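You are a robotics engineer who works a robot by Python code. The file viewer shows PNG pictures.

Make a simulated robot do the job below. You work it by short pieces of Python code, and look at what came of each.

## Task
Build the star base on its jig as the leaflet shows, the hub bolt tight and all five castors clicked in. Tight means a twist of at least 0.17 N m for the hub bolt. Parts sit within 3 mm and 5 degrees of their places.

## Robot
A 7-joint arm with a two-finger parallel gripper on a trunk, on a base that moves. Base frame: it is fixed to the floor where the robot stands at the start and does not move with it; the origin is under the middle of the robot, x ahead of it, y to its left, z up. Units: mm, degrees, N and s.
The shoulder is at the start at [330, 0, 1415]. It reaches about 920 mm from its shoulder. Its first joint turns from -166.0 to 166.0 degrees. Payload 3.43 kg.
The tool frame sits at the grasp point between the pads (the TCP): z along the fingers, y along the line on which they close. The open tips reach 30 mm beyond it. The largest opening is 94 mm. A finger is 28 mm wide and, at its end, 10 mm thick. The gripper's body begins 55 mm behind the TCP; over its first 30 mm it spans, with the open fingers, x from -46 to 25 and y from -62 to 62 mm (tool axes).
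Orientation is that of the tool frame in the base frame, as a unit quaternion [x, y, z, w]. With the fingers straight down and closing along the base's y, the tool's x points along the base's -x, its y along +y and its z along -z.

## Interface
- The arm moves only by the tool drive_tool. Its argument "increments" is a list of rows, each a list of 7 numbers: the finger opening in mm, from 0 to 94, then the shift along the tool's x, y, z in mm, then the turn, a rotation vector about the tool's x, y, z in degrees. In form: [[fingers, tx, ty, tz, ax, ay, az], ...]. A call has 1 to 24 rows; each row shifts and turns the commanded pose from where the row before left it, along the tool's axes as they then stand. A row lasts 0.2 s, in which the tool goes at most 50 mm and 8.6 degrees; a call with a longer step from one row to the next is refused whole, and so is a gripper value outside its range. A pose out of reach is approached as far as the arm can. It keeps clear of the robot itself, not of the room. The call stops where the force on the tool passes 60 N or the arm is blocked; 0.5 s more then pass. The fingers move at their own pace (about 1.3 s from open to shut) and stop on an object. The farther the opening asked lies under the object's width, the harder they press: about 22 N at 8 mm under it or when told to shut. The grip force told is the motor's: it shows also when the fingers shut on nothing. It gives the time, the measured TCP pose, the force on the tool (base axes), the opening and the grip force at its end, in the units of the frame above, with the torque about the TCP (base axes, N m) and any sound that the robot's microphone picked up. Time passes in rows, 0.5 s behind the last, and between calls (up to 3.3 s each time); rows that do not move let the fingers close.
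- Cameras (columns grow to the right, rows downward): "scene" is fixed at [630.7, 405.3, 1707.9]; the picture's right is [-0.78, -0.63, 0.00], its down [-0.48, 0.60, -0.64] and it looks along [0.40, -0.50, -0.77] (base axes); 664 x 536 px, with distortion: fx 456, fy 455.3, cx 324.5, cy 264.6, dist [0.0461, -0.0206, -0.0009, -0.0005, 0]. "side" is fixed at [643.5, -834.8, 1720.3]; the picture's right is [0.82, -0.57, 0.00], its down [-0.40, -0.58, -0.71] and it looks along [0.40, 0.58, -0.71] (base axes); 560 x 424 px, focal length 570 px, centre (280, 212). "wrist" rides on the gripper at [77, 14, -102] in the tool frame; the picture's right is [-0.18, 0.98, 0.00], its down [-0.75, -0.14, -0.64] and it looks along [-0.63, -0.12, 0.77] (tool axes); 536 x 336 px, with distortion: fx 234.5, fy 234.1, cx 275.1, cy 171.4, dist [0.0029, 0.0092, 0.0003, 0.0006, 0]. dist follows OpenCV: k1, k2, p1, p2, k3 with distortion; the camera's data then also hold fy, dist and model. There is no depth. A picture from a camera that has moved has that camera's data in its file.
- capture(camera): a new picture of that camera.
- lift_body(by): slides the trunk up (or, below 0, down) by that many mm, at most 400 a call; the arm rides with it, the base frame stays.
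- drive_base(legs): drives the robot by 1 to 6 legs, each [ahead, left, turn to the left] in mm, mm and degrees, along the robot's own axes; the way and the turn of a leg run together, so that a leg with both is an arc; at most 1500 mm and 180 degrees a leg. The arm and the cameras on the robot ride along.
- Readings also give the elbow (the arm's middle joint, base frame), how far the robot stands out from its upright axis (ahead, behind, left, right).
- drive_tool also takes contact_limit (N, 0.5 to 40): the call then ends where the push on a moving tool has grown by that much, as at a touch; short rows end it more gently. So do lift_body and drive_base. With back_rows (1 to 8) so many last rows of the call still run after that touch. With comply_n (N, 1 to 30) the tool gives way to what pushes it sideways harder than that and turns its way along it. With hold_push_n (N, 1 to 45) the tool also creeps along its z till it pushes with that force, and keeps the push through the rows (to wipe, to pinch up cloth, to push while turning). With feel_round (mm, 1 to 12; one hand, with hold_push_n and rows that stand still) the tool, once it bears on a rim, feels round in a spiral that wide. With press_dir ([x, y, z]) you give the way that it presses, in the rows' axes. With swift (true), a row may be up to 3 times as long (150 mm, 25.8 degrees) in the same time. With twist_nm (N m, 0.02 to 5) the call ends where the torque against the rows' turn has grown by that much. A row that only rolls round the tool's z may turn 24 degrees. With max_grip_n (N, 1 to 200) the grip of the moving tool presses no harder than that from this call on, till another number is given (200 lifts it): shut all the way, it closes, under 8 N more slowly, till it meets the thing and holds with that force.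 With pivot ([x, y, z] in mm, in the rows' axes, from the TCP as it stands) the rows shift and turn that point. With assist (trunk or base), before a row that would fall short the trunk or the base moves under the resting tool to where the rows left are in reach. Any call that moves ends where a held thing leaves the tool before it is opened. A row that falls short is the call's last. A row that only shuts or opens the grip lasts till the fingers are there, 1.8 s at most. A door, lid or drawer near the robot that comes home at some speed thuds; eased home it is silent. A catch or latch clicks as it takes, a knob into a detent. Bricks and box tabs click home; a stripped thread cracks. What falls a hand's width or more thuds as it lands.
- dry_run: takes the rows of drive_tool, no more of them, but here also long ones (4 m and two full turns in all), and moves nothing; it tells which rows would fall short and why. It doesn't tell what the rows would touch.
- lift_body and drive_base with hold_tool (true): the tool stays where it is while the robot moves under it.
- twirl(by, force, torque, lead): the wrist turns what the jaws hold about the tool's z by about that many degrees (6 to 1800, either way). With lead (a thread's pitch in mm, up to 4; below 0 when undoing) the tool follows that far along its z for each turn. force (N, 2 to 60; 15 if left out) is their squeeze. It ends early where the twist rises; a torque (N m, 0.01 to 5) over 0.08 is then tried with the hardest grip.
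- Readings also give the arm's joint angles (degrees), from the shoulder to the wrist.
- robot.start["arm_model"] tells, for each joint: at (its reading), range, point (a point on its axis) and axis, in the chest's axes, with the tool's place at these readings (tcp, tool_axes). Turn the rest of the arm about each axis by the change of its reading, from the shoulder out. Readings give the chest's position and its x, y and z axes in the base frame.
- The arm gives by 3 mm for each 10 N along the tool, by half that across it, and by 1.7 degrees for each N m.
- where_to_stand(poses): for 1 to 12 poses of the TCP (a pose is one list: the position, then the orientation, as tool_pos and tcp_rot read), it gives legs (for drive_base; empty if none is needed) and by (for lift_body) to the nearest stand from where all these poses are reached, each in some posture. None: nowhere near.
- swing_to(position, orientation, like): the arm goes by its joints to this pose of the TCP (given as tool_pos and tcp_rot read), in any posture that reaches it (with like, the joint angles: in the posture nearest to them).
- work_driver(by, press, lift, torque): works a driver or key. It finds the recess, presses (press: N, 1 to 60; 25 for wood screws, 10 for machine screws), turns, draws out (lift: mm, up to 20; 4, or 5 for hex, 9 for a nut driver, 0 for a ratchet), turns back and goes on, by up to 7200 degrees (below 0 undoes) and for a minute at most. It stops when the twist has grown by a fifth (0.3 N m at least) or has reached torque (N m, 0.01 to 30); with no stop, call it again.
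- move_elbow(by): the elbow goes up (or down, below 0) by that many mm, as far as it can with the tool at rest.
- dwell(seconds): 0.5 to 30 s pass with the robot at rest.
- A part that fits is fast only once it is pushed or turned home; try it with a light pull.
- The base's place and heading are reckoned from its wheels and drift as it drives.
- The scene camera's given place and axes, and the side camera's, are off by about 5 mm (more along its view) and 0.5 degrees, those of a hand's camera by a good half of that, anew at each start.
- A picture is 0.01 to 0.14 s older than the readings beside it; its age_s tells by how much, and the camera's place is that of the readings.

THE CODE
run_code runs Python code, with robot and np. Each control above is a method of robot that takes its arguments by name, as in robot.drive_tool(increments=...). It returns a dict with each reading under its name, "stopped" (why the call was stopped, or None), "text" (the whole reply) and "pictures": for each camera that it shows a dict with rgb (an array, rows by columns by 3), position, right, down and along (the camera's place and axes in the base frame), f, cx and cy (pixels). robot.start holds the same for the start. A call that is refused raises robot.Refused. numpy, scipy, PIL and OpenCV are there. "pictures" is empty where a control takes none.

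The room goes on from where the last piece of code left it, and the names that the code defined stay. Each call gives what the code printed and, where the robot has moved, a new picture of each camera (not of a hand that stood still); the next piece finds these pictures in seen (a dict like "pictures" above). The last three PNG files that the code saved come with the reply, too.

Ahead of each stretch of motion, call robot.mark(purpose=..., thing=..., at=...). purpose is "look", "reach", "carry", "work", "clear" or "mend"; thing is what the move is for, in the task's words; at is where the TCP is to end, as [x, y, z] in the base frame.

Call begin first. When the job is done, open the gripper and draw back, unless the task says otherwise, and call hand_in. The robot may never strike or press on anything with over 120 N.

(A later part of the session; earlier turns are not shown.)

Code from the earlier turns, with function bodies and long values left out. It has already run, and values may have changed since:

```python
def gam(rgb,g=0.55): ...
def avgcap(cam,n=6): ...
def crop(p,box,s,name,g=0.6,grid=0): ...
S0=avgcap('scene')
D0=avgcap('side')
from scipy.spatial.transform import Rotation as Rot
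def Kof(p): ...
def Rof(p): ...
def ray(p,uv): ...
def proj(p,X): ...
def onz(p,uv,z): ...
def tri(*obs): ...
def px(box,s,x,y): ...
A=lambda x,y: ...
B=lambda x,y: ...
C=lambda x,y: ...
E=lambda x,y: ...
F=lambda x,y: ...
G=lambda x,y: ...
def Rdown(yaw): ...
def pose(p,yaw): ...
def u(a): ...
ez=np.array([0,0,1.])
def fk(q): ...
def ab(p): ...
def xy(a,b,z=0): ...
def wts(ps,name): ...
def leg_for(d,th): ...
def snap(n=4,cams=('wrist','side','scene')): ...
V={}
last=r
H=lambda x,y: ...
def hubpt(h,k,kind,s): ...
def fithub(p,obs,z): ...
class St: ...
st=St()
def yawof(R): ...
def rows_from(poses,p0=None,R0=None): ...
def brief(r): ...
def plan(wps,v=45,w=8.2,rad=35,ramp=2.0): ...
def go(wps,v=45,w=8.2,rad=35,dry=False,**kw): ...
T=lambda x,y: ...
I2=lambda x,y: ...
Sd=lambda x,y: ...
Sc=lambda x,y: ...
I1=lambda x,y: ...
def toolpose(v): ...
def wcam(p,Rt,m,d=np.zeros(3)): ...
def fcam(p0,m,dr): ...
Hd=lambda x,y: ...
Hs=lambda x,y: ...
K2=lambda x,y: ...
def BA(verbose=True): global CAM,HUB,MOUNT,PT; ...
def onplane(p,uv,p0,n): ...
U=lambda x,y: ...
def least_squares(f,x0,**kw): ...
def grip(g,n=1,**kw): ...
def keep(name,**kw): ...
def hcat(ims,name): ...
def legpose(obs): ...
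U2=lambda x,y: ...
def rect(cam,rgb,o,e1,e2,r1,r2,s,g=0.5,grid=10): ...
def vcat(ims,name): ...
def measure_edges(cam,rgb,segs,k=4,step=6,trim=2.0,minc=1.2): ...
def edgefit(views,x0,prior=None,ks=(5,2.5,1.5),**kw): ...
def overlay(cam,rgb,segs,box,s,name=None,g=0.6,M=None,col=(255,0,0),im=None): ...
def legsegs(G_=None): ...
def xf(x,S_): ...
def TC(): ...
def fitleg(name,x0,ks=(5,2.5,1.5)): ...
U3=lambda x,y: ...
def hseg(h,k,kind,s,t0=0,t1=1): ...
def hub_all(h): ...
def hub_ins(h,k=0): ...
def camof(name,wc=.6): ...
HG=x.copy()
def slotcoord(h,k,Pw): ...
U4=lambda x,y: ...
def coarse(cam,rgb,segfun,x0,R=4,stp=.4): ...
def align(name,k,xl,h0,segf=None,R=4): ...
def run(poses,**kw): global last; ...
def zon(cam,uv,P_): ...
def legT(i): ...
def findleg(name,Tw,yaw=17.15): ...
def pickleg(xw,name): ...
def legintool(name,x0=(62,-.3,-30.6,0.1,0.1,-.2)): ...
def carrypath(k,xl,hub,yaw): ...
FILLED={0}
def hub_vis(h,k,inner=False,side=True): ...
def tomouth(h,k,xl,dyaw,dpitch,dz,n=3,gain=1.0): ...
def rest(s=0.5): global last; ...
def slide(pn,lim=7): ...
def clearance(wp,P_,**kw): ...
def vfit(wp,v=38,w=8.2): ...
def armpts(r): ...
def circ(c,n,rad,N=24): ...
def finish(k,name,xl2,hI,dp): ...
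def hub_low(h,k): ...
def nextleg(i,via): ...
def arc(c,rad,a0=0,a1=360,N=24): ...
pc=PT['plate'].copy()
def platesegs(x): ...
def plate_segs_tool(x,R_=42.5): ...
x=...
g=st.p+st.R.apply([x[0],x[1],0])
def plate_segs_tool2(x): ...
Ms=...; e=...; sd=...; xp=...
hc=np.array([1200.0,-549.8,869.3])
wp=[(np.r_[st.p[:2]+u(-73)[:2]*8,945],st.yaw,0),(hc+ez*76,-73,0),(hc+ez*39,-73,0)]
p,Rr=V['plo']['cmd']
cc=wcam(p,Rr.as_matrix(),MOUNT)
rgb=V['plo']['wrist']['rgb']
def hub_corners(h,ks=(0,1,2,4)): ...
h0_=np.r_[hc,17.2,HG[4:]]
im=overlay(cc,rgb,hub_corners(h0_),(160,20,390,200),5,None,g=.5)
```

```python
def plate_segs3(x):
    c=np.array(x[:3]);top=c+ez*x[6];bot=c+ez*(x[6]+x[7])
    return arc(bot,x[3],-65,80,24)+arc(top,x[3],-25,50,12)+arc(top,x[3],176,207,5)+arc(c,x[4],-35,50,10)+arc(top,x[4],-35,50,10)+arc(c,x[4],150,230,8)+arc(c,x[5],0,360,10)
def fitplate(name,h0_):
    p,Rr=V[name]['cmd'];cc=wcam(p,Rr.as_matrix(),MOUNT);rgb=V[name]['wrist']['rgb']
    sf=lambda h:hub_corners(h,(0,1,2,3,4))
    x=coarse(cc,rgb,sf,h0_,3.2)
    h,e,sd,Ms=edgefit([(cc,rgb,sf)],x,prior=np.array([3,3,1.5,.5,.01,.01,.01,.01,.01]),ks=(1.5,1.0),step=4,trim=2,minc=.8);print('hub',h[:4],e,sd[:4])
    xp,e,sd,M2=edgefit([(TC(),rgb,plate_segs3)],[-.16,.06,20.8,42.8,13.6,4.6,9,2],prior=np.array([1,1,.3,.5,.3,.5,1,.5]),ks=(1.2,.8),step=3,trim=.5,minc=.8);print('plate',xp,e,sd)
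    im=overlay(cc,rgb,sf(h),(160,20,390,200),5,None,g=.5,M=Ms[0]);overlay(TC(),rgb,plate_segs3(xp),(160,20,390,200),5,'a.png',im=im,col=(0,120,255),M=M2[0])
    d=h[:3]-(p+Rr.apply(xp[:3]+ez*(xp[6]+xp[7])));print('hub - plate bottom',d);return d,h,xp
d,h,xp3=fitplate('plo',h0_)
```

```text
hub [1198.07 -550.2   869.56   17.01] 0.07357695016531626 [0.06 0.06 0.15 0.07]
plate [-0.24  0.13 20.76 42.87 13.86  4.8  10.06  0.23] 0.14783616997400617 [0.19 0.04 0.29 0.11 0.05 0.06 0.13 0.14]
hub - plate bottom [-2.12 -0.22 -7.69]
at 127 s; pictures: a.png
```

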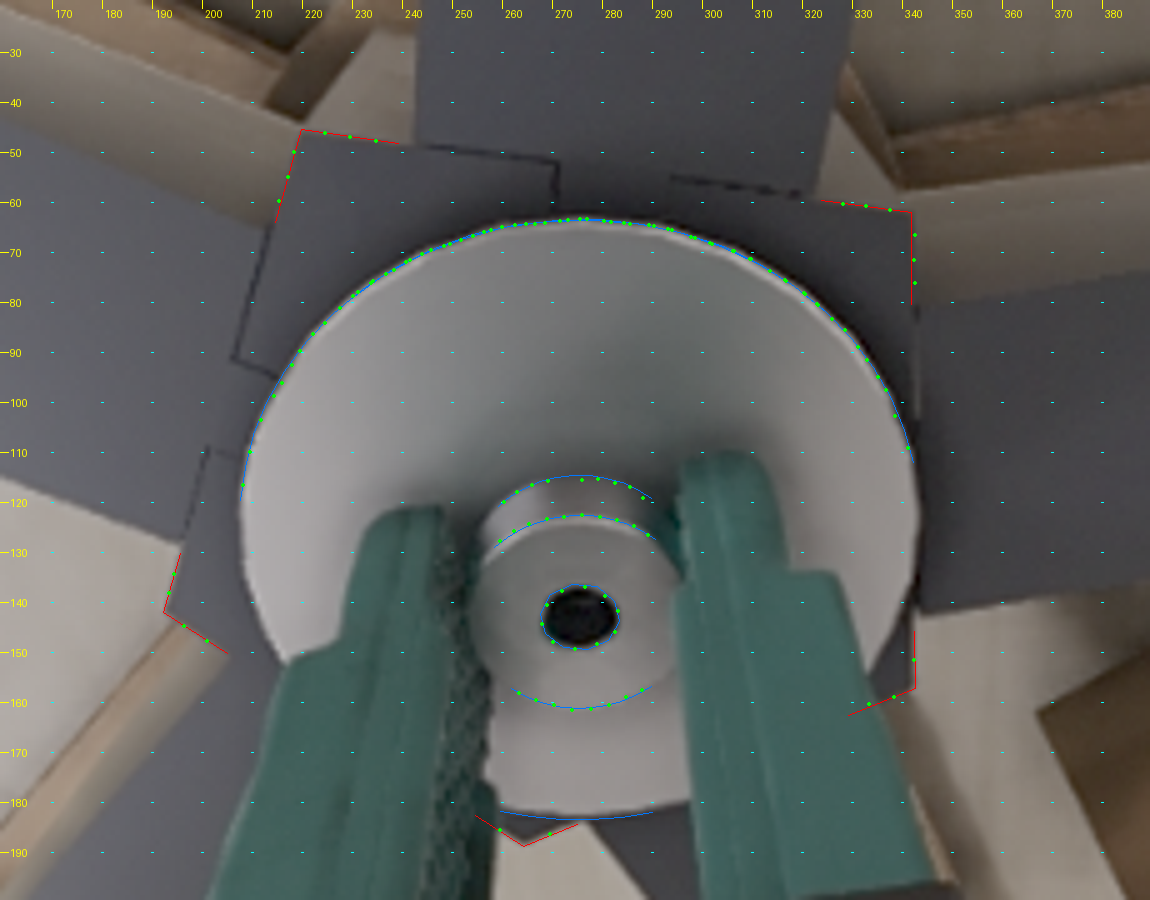

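```python
p1=st.p+[-1.7,-.2,0]
r=run([(p1-ez*z,st.R,0) for z in (1.5,3.5,5.5,7,8.5)],contact_limit=4)
keep('plp')
p,Rr=V['plp']['cmd'];cc=wcam(p,Rr.as_matrix(),MOUNT);rgb=V['plp']['wrist']['rgb']
d,h,xp3=fitplate('plp',h)
def plate_w(x,h=h):
    c=np.r_[x[:2],h[2]]
    return arc(c,x[2],25,170,24)+arc(c+ez*x[3],x[2],262,292,5)+arc(c+ez*x[3],x[2],0,20,4)+arc(c+ez*x[3],x[2],175,200,4)
x,e,sd,Ms=edgefit([(cc,rgb,plate_w)],[*(h[:2]),43,2],prior=np.array([3,3,1,.5]),ks=(2.5,1.2),step=3,trim=.5);print(x,x[:2]-h[:2],e,sd)
overlay(cc,rgb,plate_w(x)+hub_corners(h,range(5)),(160,20,390,200),5,'a.png',g=.5,M=Ms[0])
```

```text
t 128.5 stop stopped in row 4: the force on the tool changed by as much as was asked; the commanded pose now lies on the row's line, as far along as the tool got | pos [1199.4, -549.2, 904.0] cmd [1198.3 -550.   904. ] yaw -72.75 zax [ 0.02 -0.16] | F [-0.2, -0.5, -2.3] T [0.0, 0.0, 0.0] | w 27.3 22.0 | q [-8.5, 33.9, 68.6, 81.4, -31.3, -94.3, 30.2] elb [983.9, -291.8, 1117.4] ch [774.0, -352.5, 1416.0]
   >> joints allow a turn about the tool's z of: [160.0, -220.0]
   >> stopped in row 4: the force on the tool changed by as much as was asked; the commanded pose now lies on the row's line, as far along as the tool got
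hub [1198.64 -550.68  869.34   17.01] 0.07497484686659928 [0.06 0.06 0.14 0.07]
plate [-0.25  0.13 20.76 42.82 13.86  4.81 10.15  0.27] 0.15495045760292736 [0.19 0.04 0.29 0.11 0.05 0.06 0.14 0.14]
hub - plate bottom [ 0.14 -0.49 -3.49]
[1198.69 -551.82   43.55    0.31] [ 0.05 -1.14] 0.1259010728860508 [0.03 0.1  0.08 0.22]
at 129 s; pictures: scene, wrist, side, a.png
```

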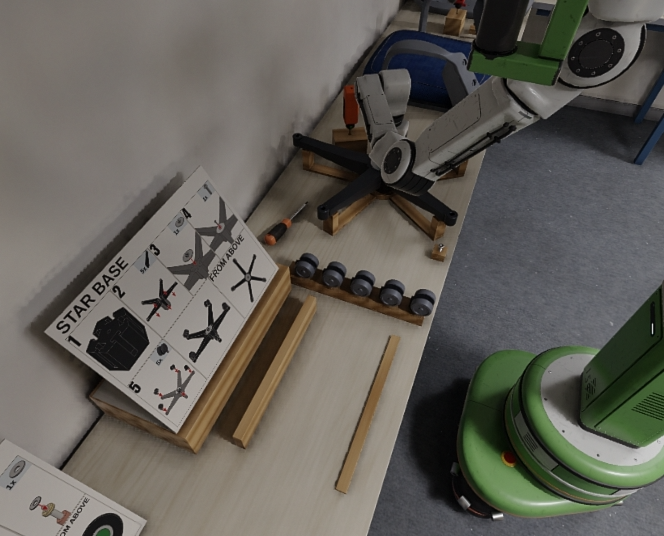

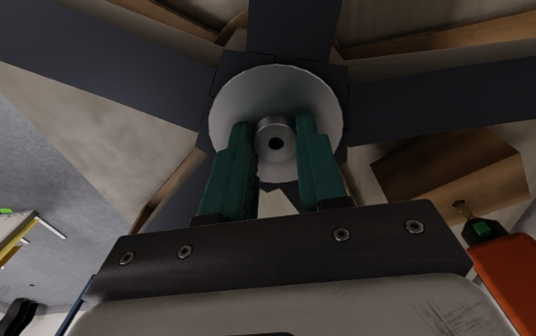

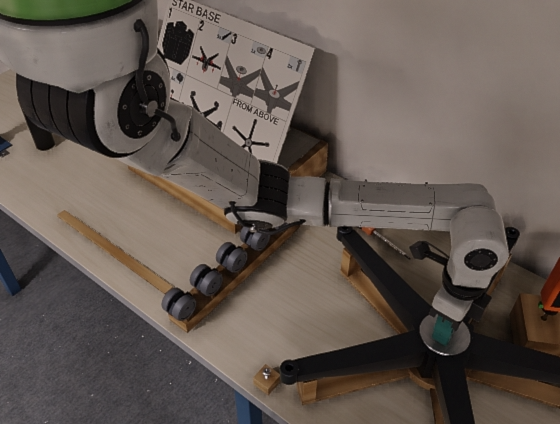

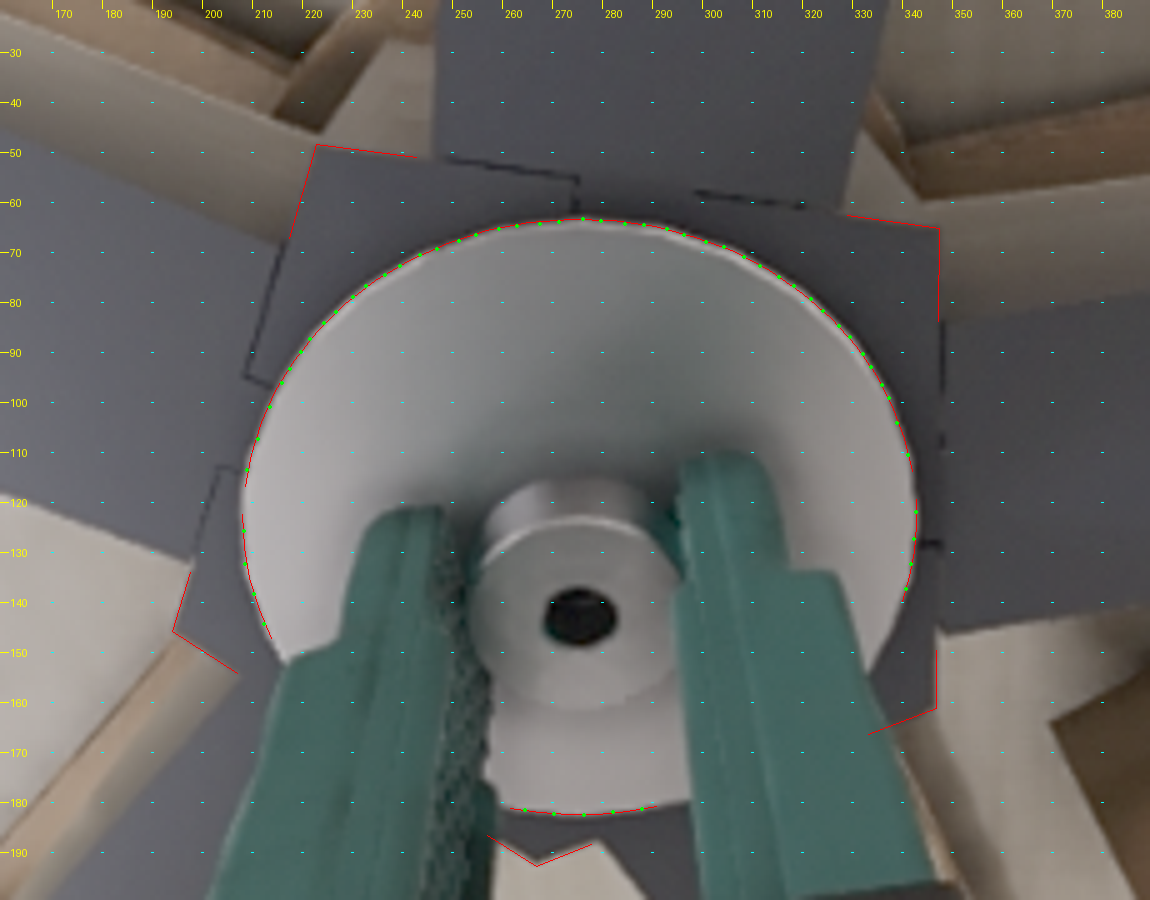

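```python
hcat([crop(V['plp']['wrist'],(360,110,536,336),3.5,None,g=.5,grid=10),crop(V['ins4a']['wrist'],(360,80,536,306),3.5,None,g=.5,grid=10)],'a.png')
hcat([crop(S0,(330,78,372,160),11,None,g=.6,grid=5),crop(D0,(505,250,560,345),9.5,None,g=.6,grid=5)],'b.png')
```

```text
at 129 s; pictures: a.png, b.png
```

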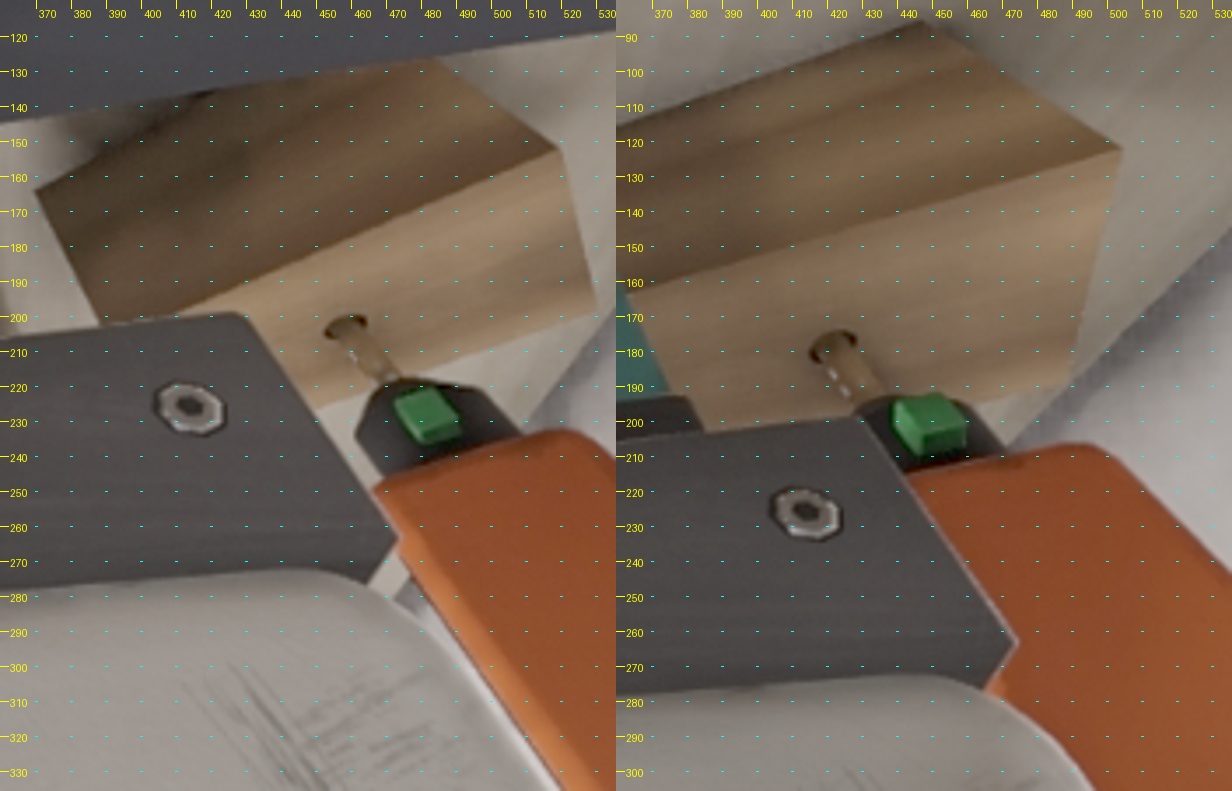

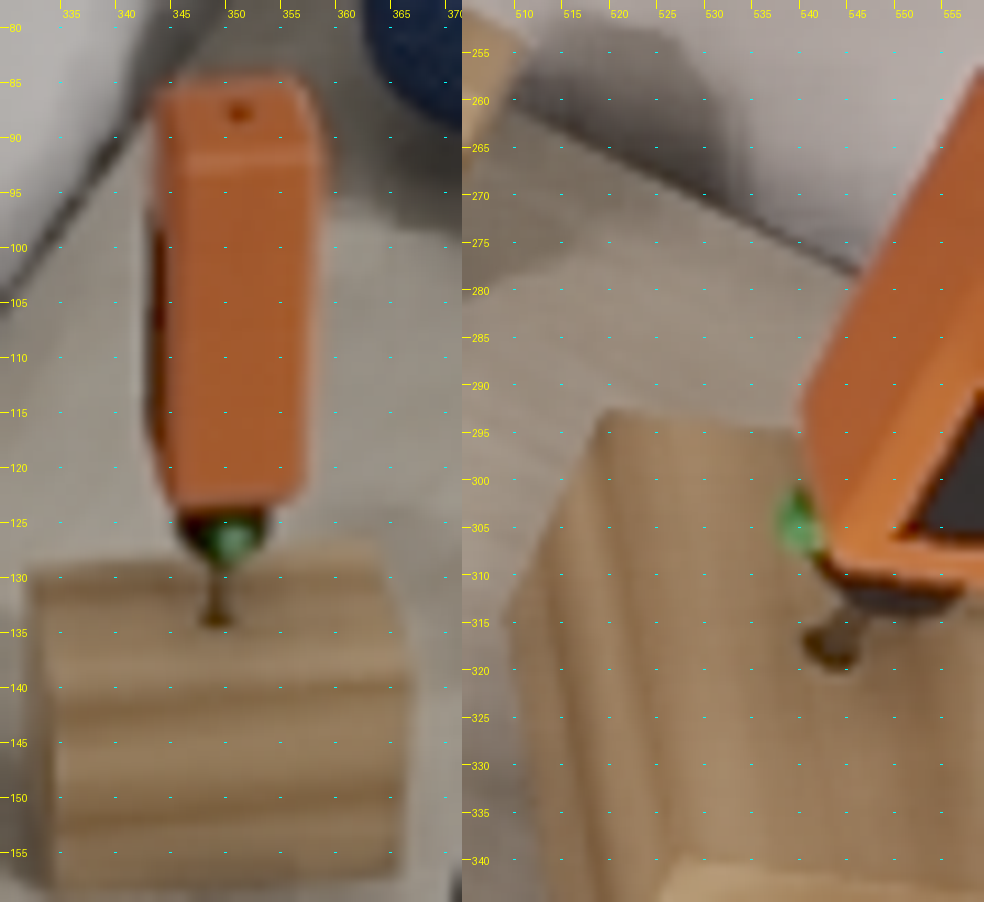

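```python
robot.mark(purpose='clear',thing='hub plate',at=(st.p+ez*60).tolist())
r=grip(44,1)
dv=PT['drvhole'].copy();shift=-335
robot.mark(purpose='reach',thing='electric driver',at=[float(dv[0]),float(dv[1]),968.])
pre=np.r_[dv[:2],1075]-u(16.2+90)*shift
wp=[(st.p+ez*70,st.yaw,52),(pre,-45.3,62)]
print(robot.dry_run(increments=rows_from(plan(wp,35)))['text'])
r=go(wp,v=35)
keep('pre')
js,ax=armpts(last);print([ (ab(j).round(0).tolist(),round(j[2])) for j in js])
overlay(CAM['side'],V['pre']['side']['rgb'],hub_corners(np.r_[1198.6,-550.2,869.2,17.17,HG[4:]],range(5))+arc([1198.6,-550.2,872.2],43)+arc([1198.6,-550.2,882.5],13.9)+arc([1198.6,-550.2,882.5],4.8),(405,295,485,375),11,'a.png',g=.6)
```

```text
t 129.3 stop None | pos [1199.3, -550.3, 905.5] cmd [1198.3 -550.   904. ] yaw -72.75 zax [ 0.02 -0.16] | F [-0.28, -0.23, -0.61] T [-0.02, 0.01, 0.0] | w 43.7 0.1 | q [-8.5, 34.0, 68.5, 81.6, -31.4, -94.5, 30.2] elb [986.9, -292.2, 1114.9] ch [773.9, -352.5, 1416.1]
   >> joints allow a turn about the tool's z of: [160.0, -220.0]
every row is in reach
t 132.1 stop None | pos [1291.7, -297.6, 1076.4] cmd [1291.3  -299.75 1075.  ] yaw -45.43 zax [ 0.02 -0.26] | F [0.1, -0.4, 0.0] T [0.0, -0.02, 0.01] | w 62.7 0.2 | q [-33.5, 58.5, 71.4, 83.8, -56.0, -102.3, 20.4] elb [1008.6, -129.3, 1234.1] ch [774.8, -352.4, 1415.5]
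   >> joints allow a turn about the tool's z of: [160.0, -200.0]
[([641.0, -560.0], 1516), ([641.0, -560.0], 1416), ([720.0, -508.0], 1358), ([930.0, -414.0], 1232), ([1031.0, -462.0], 1234), ([1151.0, -656.0], 1282), ([1151.0, -656.0], 1212)]
at 132 s; pictures: scene, wrist, side, a.png
```

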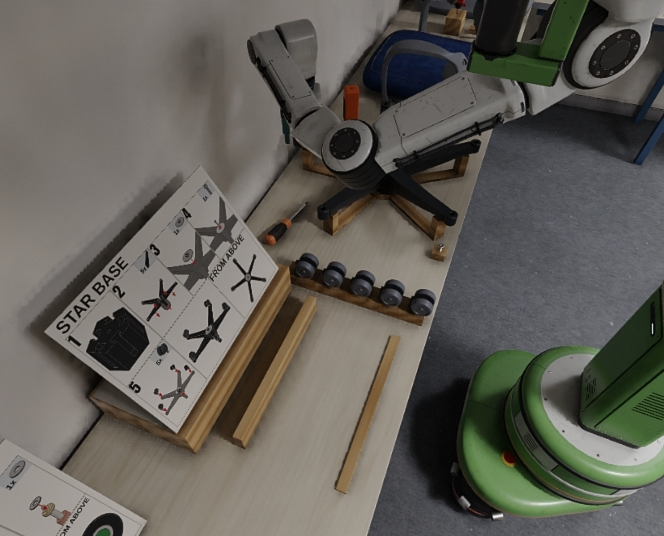

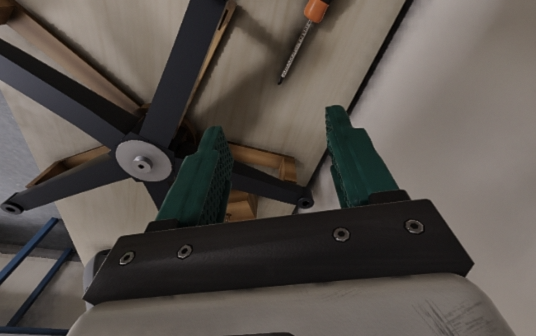

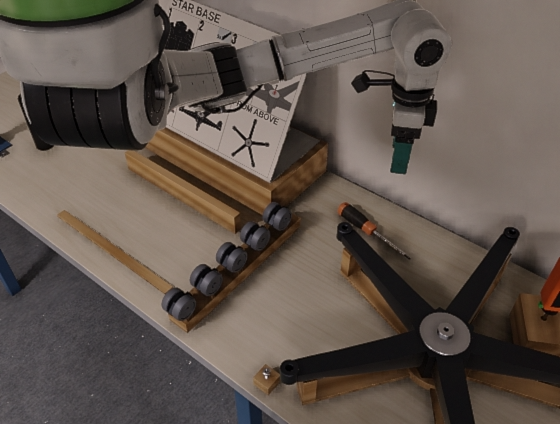

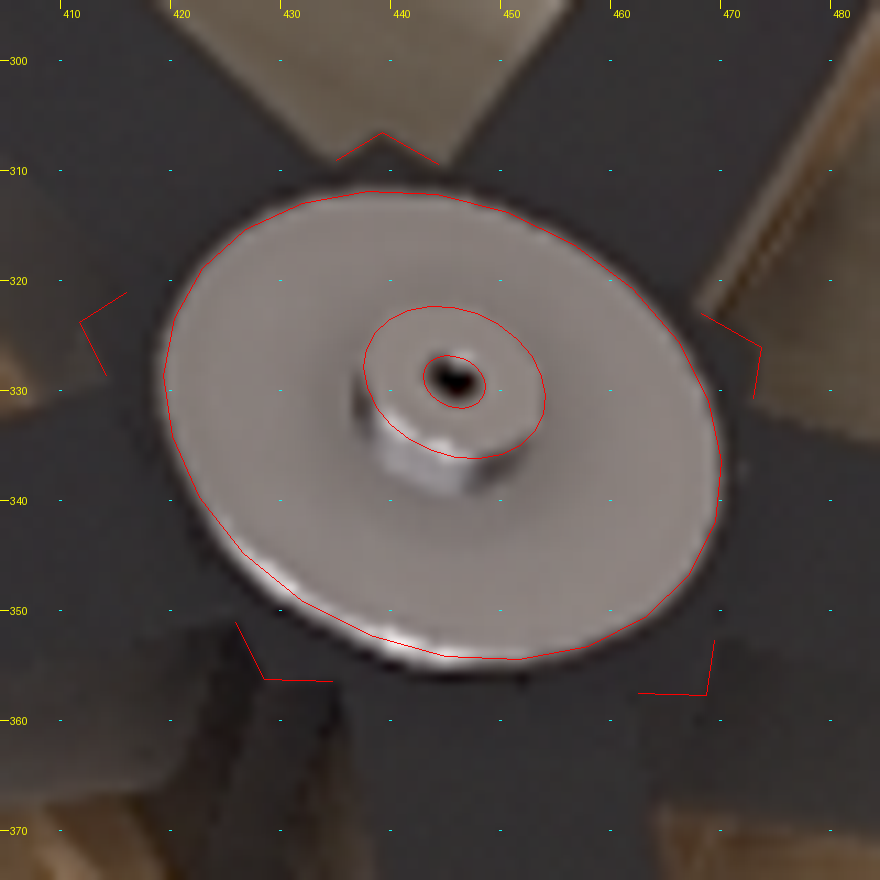

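```python
print('back edge of bench',ab(onz(CAM['scene'],C(0,705),779)),ab(onz(CAM['scene'],C(500,10),779)))
def chest(r): return np.array(r['chest position']),np.degrees(np.arctan2(r['chest axes'][0][1],r['chest axes'][0][0]))
def base_move(legs,**kw):
    global last
    c0,h0=chest(last);r=robot.drive_base(legs=legs,**kw);print(r['stopped']);r=robot.dwell(seconds=.5);c1,h1=chest(r);last=r
    if not kw.get('hold_tool'):
        Rz=Rot.from_euler('z',h1-h0,degrees=True);st.p=Rz.apply(st.p-c0)+np.r_[c1[:2],c0[2]];st.R=Rz*st.R;st.yaw+=h1-h0
    brief(r);print(r['robot x, y, heading'],ab(c1),st.yaw);return r
r=base_move([[0,shift,0]])
keep('drv0')
p,Rr=V['drv0']['cmd'];cc=wcam(p,Rr.as_matrix(),MOUNT);rgb=V['drv0']['wrist']['rgb']
def box(c,yaw,hx,hy,z0,z1):
    P_=[np.r_[c[:2],0]+u(yaw)*hx*a+u(yaw+90)*hy*b for a,b in((1,1),(1,-1),(-1,-1),(-1,1))]
    return [(P_[i]+ez*z,P_[(i+1)%4]+ez*z) for i in range(4) for z in(z0,z1)]+[(q+ez*z0,q+ez*z1) for q in P_]
overlay(cc,rgb,box(dv,-45.3,19,19,900,1006)+box(dv,-45.3,30,53,779,849),(190,0,360,150),7,'a.png',g=.6)
```

```text
back edge of bench [1310.67 -668.25] [ 1327.24 -1585.53]
None
t 135.1 stop None | pos [1386.6, -624.3, 1076.4] cmd [1384.67 -625.56 1075.  ] yaw -45.28 zax [ 0.12 -0.3 ] | F [-0.18, 0.2, -0.31] T [-0.01, -0.01, 0.02] | w 62.7 0.1 | q [-33.5, 58.5, 71.4, 83.9, -55.9, -102.3, 20.4] elb [1103.8, -456.5, 1234.3] ch [868.3, -679.5, 1414.5]
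[549.2, -774.6, 16.6] [ 636.42 -900.36] -45.15676579531013
at 135 s; pictures: scene, wrist, side, a.png
```

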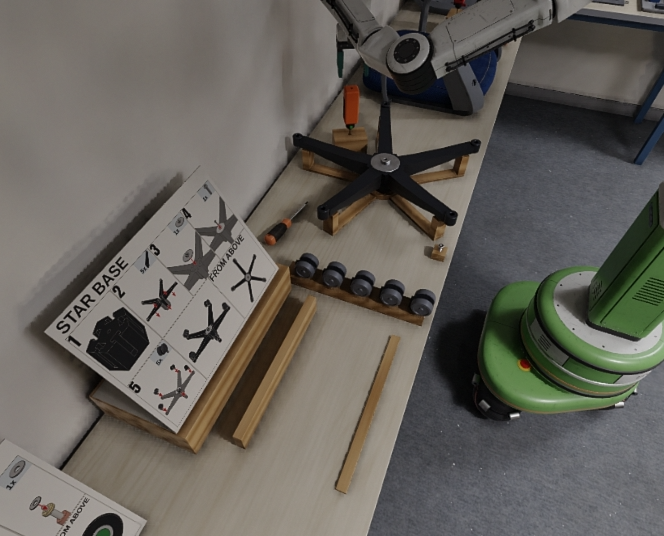

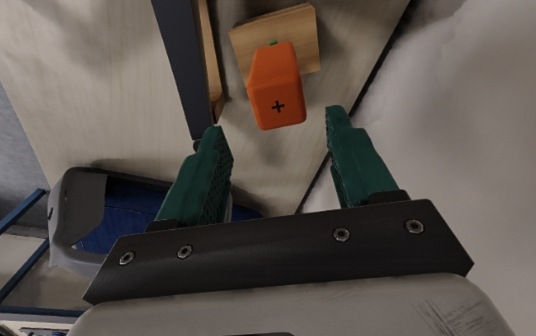

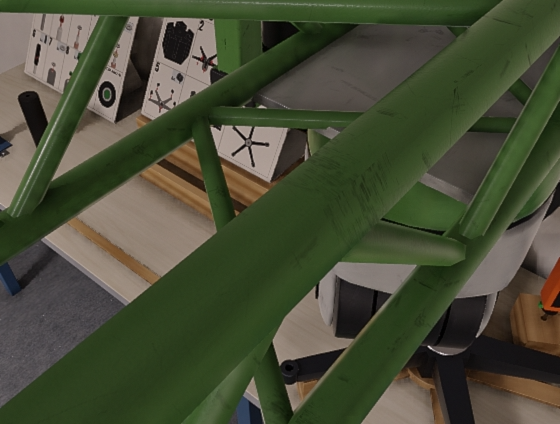

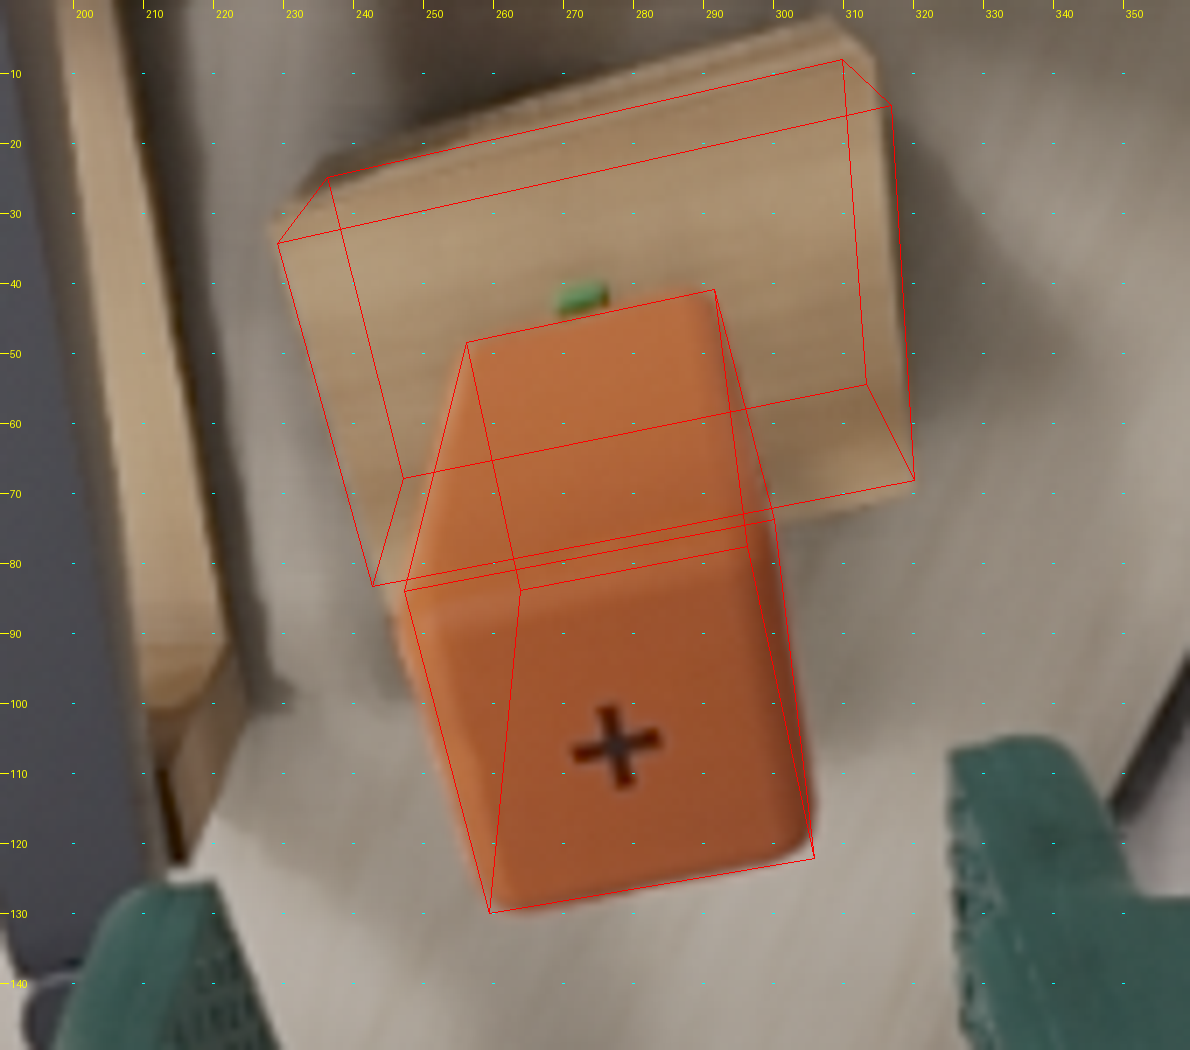

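```python
Q_=lambda x,y:px((190,0),7,x,y)
cs=[onz(cc,Q_(*q),849) for q in [(268,222),(877,55),(912,490)]]
ang=lambda d:np.degrees(np.arctan2(d[1],d[0]))
print(ang(cs[1]-cs[0])-90,ang(cs[2]-cs[1]),(cs[0]+cs[2])/2,np.linalg.norm(cs[1]-cs[0]),np.linalg.norm(cs[2]-cs[1]))
top=onz(cc,Q_(617,747),1006);print(top,ang(onz(cc,Q_(790,852),1006)-onz(cc,Q_(510,912),1006))-90)
sf=lambda x:[(np.r_[x[:2],1003]+u(x[2])*a0*x[3]+u(x[2]+90)*b0*x[3],np.r_[x[:2],1003]+u(x[2])*a1*x[3]+u(x[2]+90)*b1*x[3]) for a0,b0,a1,b1 in((-.7,-1,.7,-1),(-.7,1,.7,1),(1,-.7,1,.7))]
x,e,sd,Ms=edgefit([(cc,rgb,sf)],[*top[:2],-44,19],prior=np.array([3,3,3,2]),ks=(2.5,1.5),step=4);print(x,e,sd)
```

```text
-43.106047709191785 -44.181751618674426 [1383.76 -621.25  849.  ] 104.83856511426494 69.02800901903294
[1385.39 -623.06 1006.  ] -42.520644340798
[1385.16 -622.49  -42.62   20.07] 0.06852128869610263 [0.08 0.08 0.36 0.05]
at 135 s; pictures: none, as the robot has not moved
```

```python
g=np.array([1384.6,-622.1,962])
r=go([(g+ez*75,-42.9,60),(g,-42.9,60)],v=22,rad=15)
keep('drv1')
rgb=V['drv1']['wrist']['rgb'];p,Rr=V['drv1']['cmd'];cc=wcam(p,Rr.as_matrix(),MOUNT)
overlay(cc,rgb,box(g,-42.9,20,20,900,1006)+box(g,-43,34.5,52.4,779,849)+arc(np.r_[g[:2],849],4),(170,0,380,240),4.5,'a.png',g=.7)
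```

```text
t 137.6 stop None | pos [1385.0, -621.1, 964.7] cmd [1384.6 -622.1  962. ] yaw -43.07 zax [-0.19 -0.17] | F [0.2, -0.5, 0.6] T [-0.01, -0.02, 0.02] | w 59.7 0.1 | q [-33.3, 50.4, 74.6, 74.4, -48.2, -91.4, 24.5] elb [1083.5, -479.5, 1186.1] ch [868.3, -679.6, 1414.5]
   >> joints allow a turn about the tool's z of: [150.0, -220.0]
at 138 s; pictures: scene, wrist, side, a.png
```

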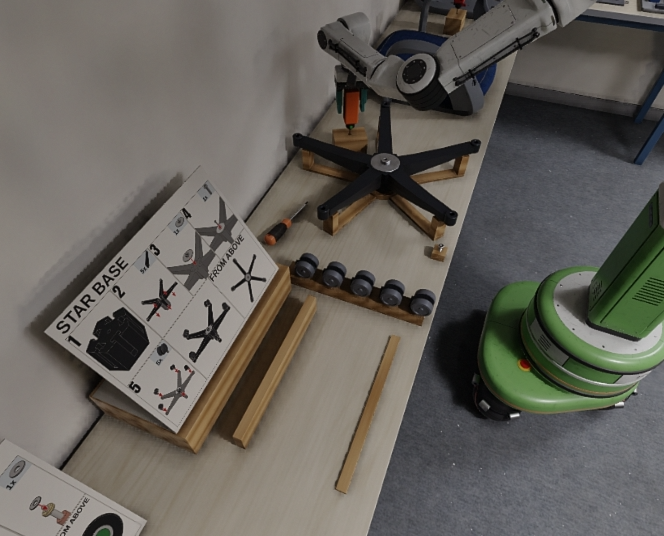

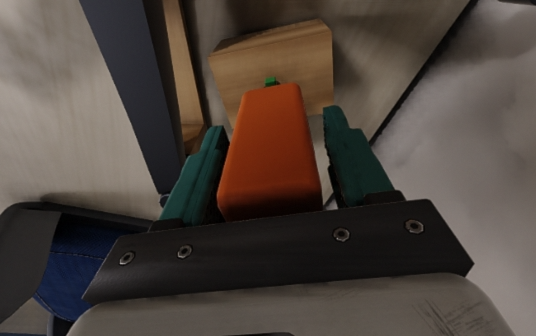

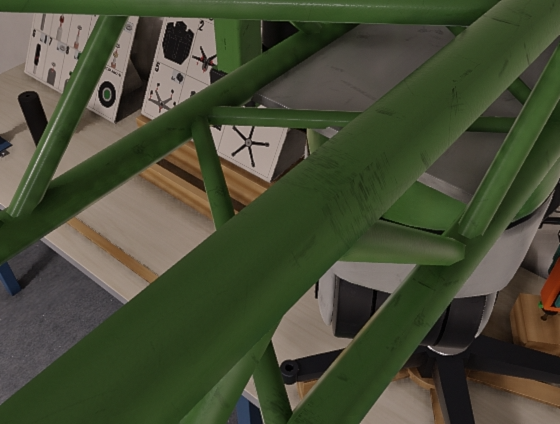

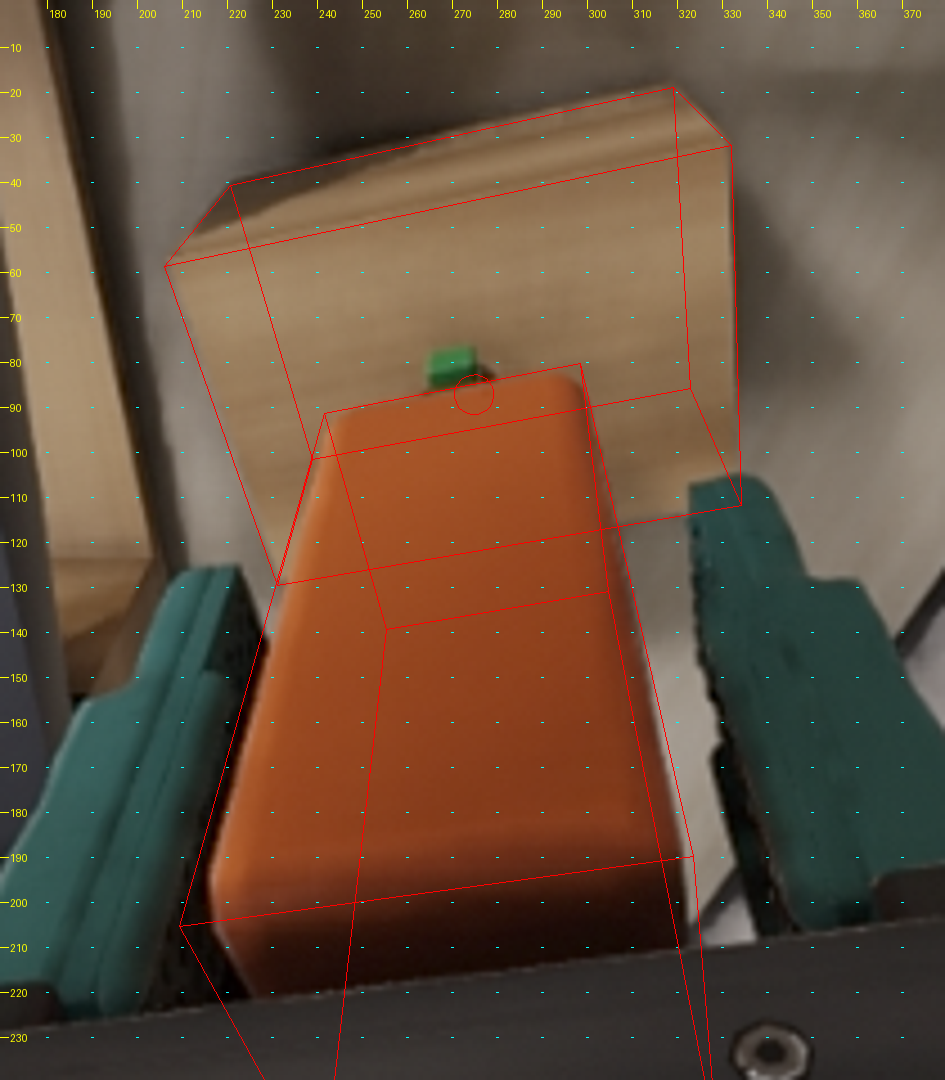

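```python
st.p[2]+=1.8; st.p[0]+=.5; st.p[1]+=.7
r=grip(0,1)
keep('drv2');DRVP=(st.p.copy(),st.yaw,last['tool_pos'])
robot.mark(purpose='carry',thing='electric driver',at=[float(PT['bolt'][0]),float(PT['bolt'][1]),1005.])
r=go([(st.p+ez*90,st.yaw,0)],v=14)
keep('drv3')
hcat([crop(V['drv2']['wrist'],(235,30,315,110),7,None,g=.7,grid=10),crop(V['drv3']['wrist'],(235,30,315,110),7,None,g=.7,grid=10)],'a.png')
crop(V['drv3']['scene'],(325,50,385,150),10,'b.png',g=.6,grid=5)
```

```text
t 139.0 stop None | pos [1385.3, -620.8, 964.4] cmd [1385.1 -621.4  963.8] yaw -43.07 zax [-0.23 -0.28] | F [-0.04, 0.08, 0.02] T [0.0, -0.01, 0.01] | w 46.3 22.1 | q [-33.3, 51.0, 75.5, 74.1, -49.1, -90.9, 24.2] elb [1087.3, -478.3, 1187.0] ch [868.4, -679.6, 1414.7]
   >> joints allow a turn about the tool's z of: [150.0, -220.0]
t 141.2 stop None | pos [1384.7, -621.0, 1054.7] cmd [1385.1 -621.4 1053.8] yaw -43.07 zax [-0.19 -0.17] | F [-0.1, 0.0, -2.8] T [0.03, 0.04, -0.03] | w 46.3 22.0 | q [-34.0, 56.6, 72.1, 82.5, -54.1, -100.5, 19.7] elb [1094.6, -457.3, 1223.9] ch [869.2, -680.2, 1415.5]
   >> joints allow a turn about the tool's z of: [160.0, -200.0]
at 141 s; pictures: scene, wrist, side, a.png, b.png
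```

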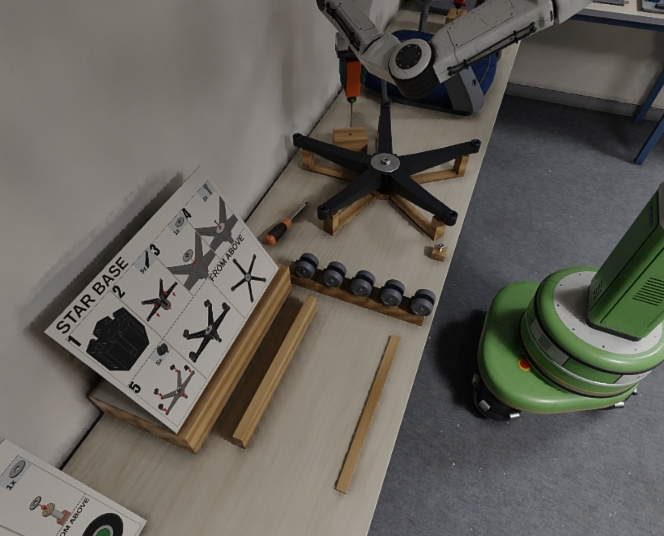

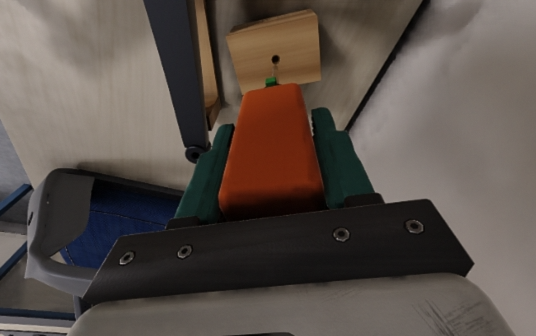

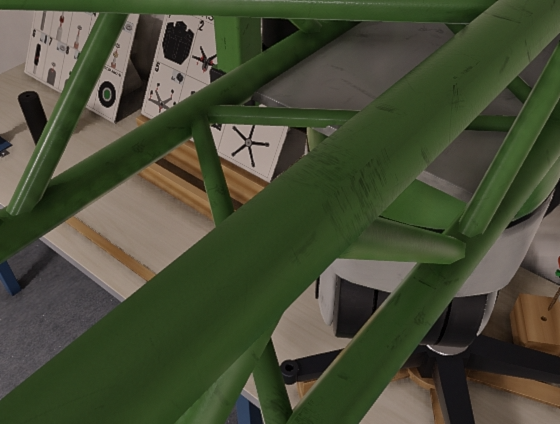

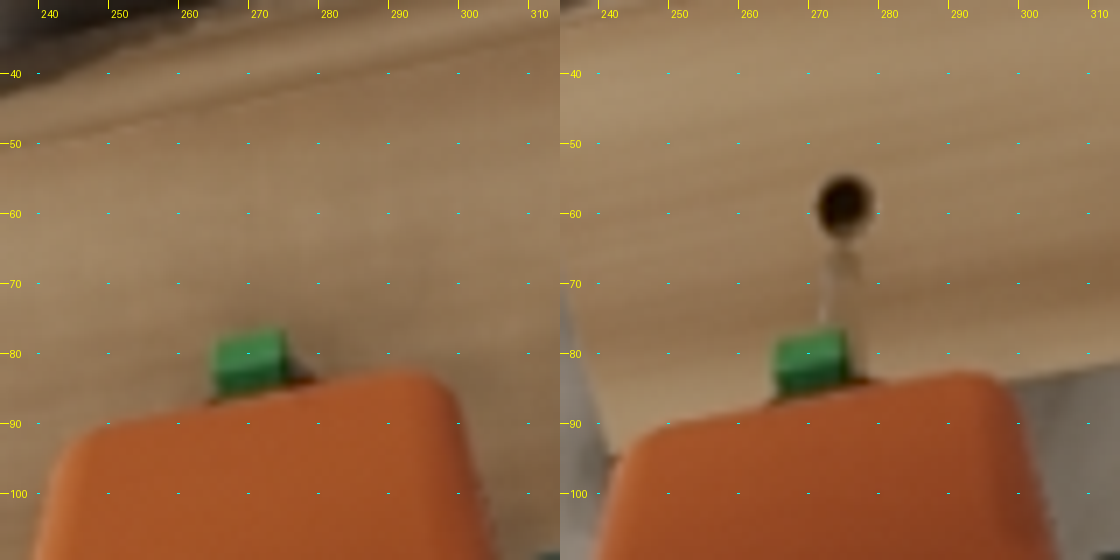

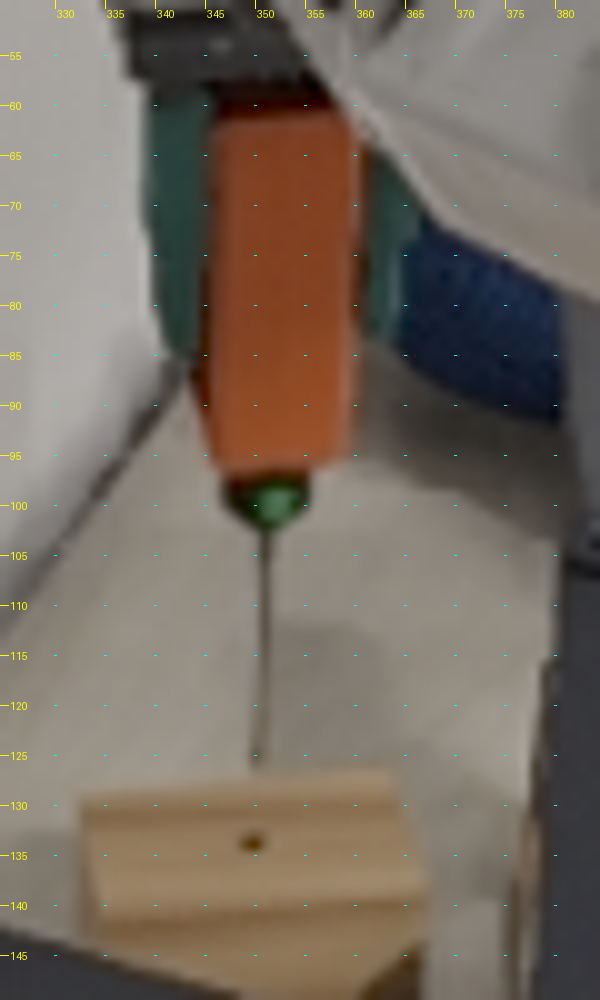

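```python
sd_=avgcap('side',10);sc_=avgcap('scene',10)
p,Rr=V['drv3']['cmd'];cc=camof('drv3')
hole=onz(cc,px((235,30),7,844-560,205),849);print('hole now',hole,'old',PT['drvhole'])
ax_=[(np.r_[PT['drvhole'][:2],z],np.r_[PT['drvhole'][:2],z]+u(45)*12) for z in (849,860,870,880,890)]
hcat([overlay(CAM['side'],sd_['rgb'],ax_,(530,275,560,325),18,g=.7),overlay(CAM['scene'],sc_['rgb'],ax_,(337,100,363,140),22,g=.8)],'a.png')
for z in (170,175,180,185,190): print(z,proj(TC(),[0,0,z]))
```

```text
hole now [1384.84 -621.16  849.  ] old [1384.76 -621.45  848.93]
170 [[274.78  68.18]]
175 [[274.77  66.81]]
180 [[274.77  65.48]]
185 [[274.76  64.19]]
190 [[274.75  62.93]]
at 141 s; pictures: a.png
```

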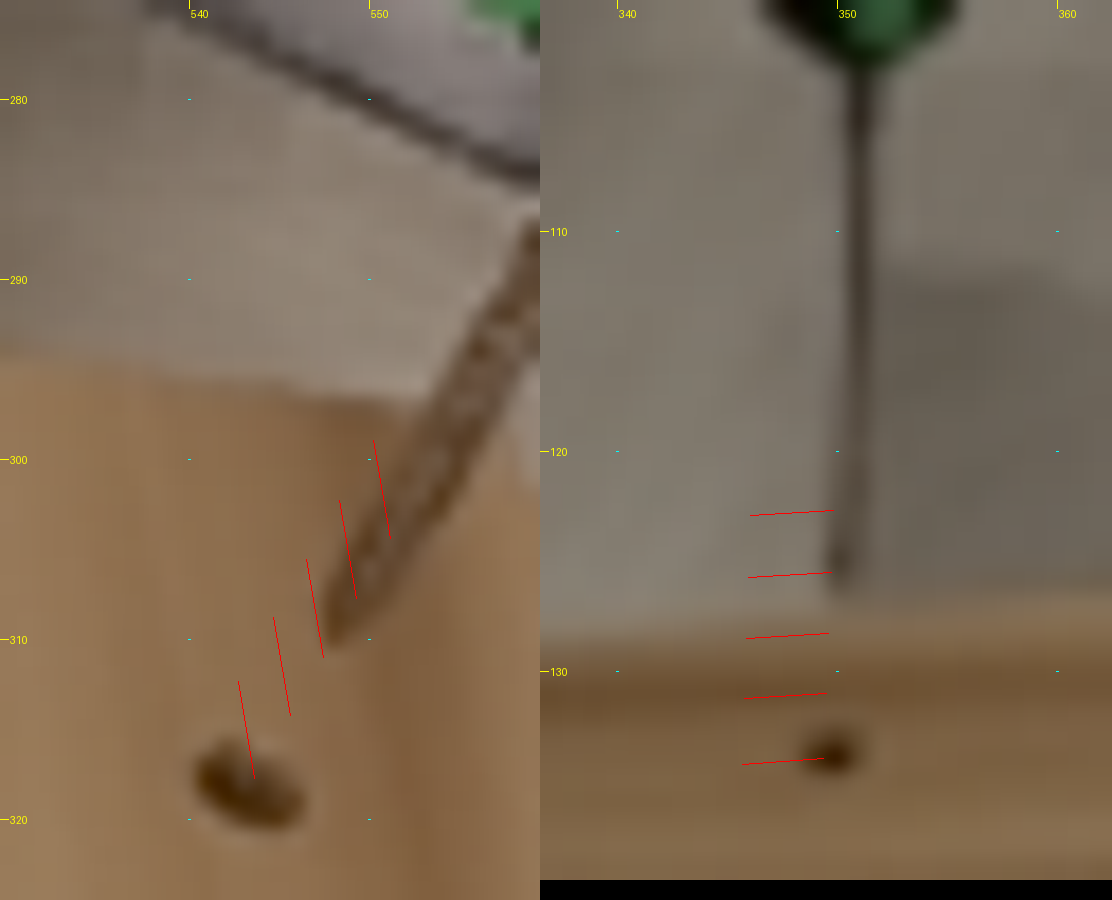

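```python
LD=182.;bo=PT['bolt'].copy()
wp=[(np.array([1365,-610,1088.]),st.yaw,0),(np.array([1130,-430,1085.]),st.yaw,0),(bo+[15,12,LD+32],st.yaw,0),(bo+ez*(LD+14),st.yaw,0)]
t=robot.dry_run(increments=rows_from(plan(wp,34)))['text'];print(t)
if t.startswith('every'):
    r=go(wp,v=34)
    keep('bolt0',n=8)
    hcat([crop(V['bolt0']['wrist'],(250,35,300,95),12,None,g=.8,grid=5),crop(V['bolt0']['scene'],(420,215,460,265),14,None,g=.8,grid=5)],'a.png')
```

```text
every row is in reach
t 145.6 stop None | pos [918.2, -411.4, 1016.3] cmd [ 918.93 -410.87 1015.  ] yaw -43.07 zax [ 0.06 -0.15] | F [0.6, 0.7, -3.1] T [-0.03, 0.01, -0.03] | w 46.3 22.1 | q [-130.7, 71.1, 114.3, 125.9, -60.6, -82.8, 58.3] elb [597.5, -462.2, 1281.2] ch [868.9, -680.2, 1415.0]
   >> joints allow a turn about the tool's z of: [140.0, -260.0]
at 146 s; pictures: scene, wrist, side, a.png
```

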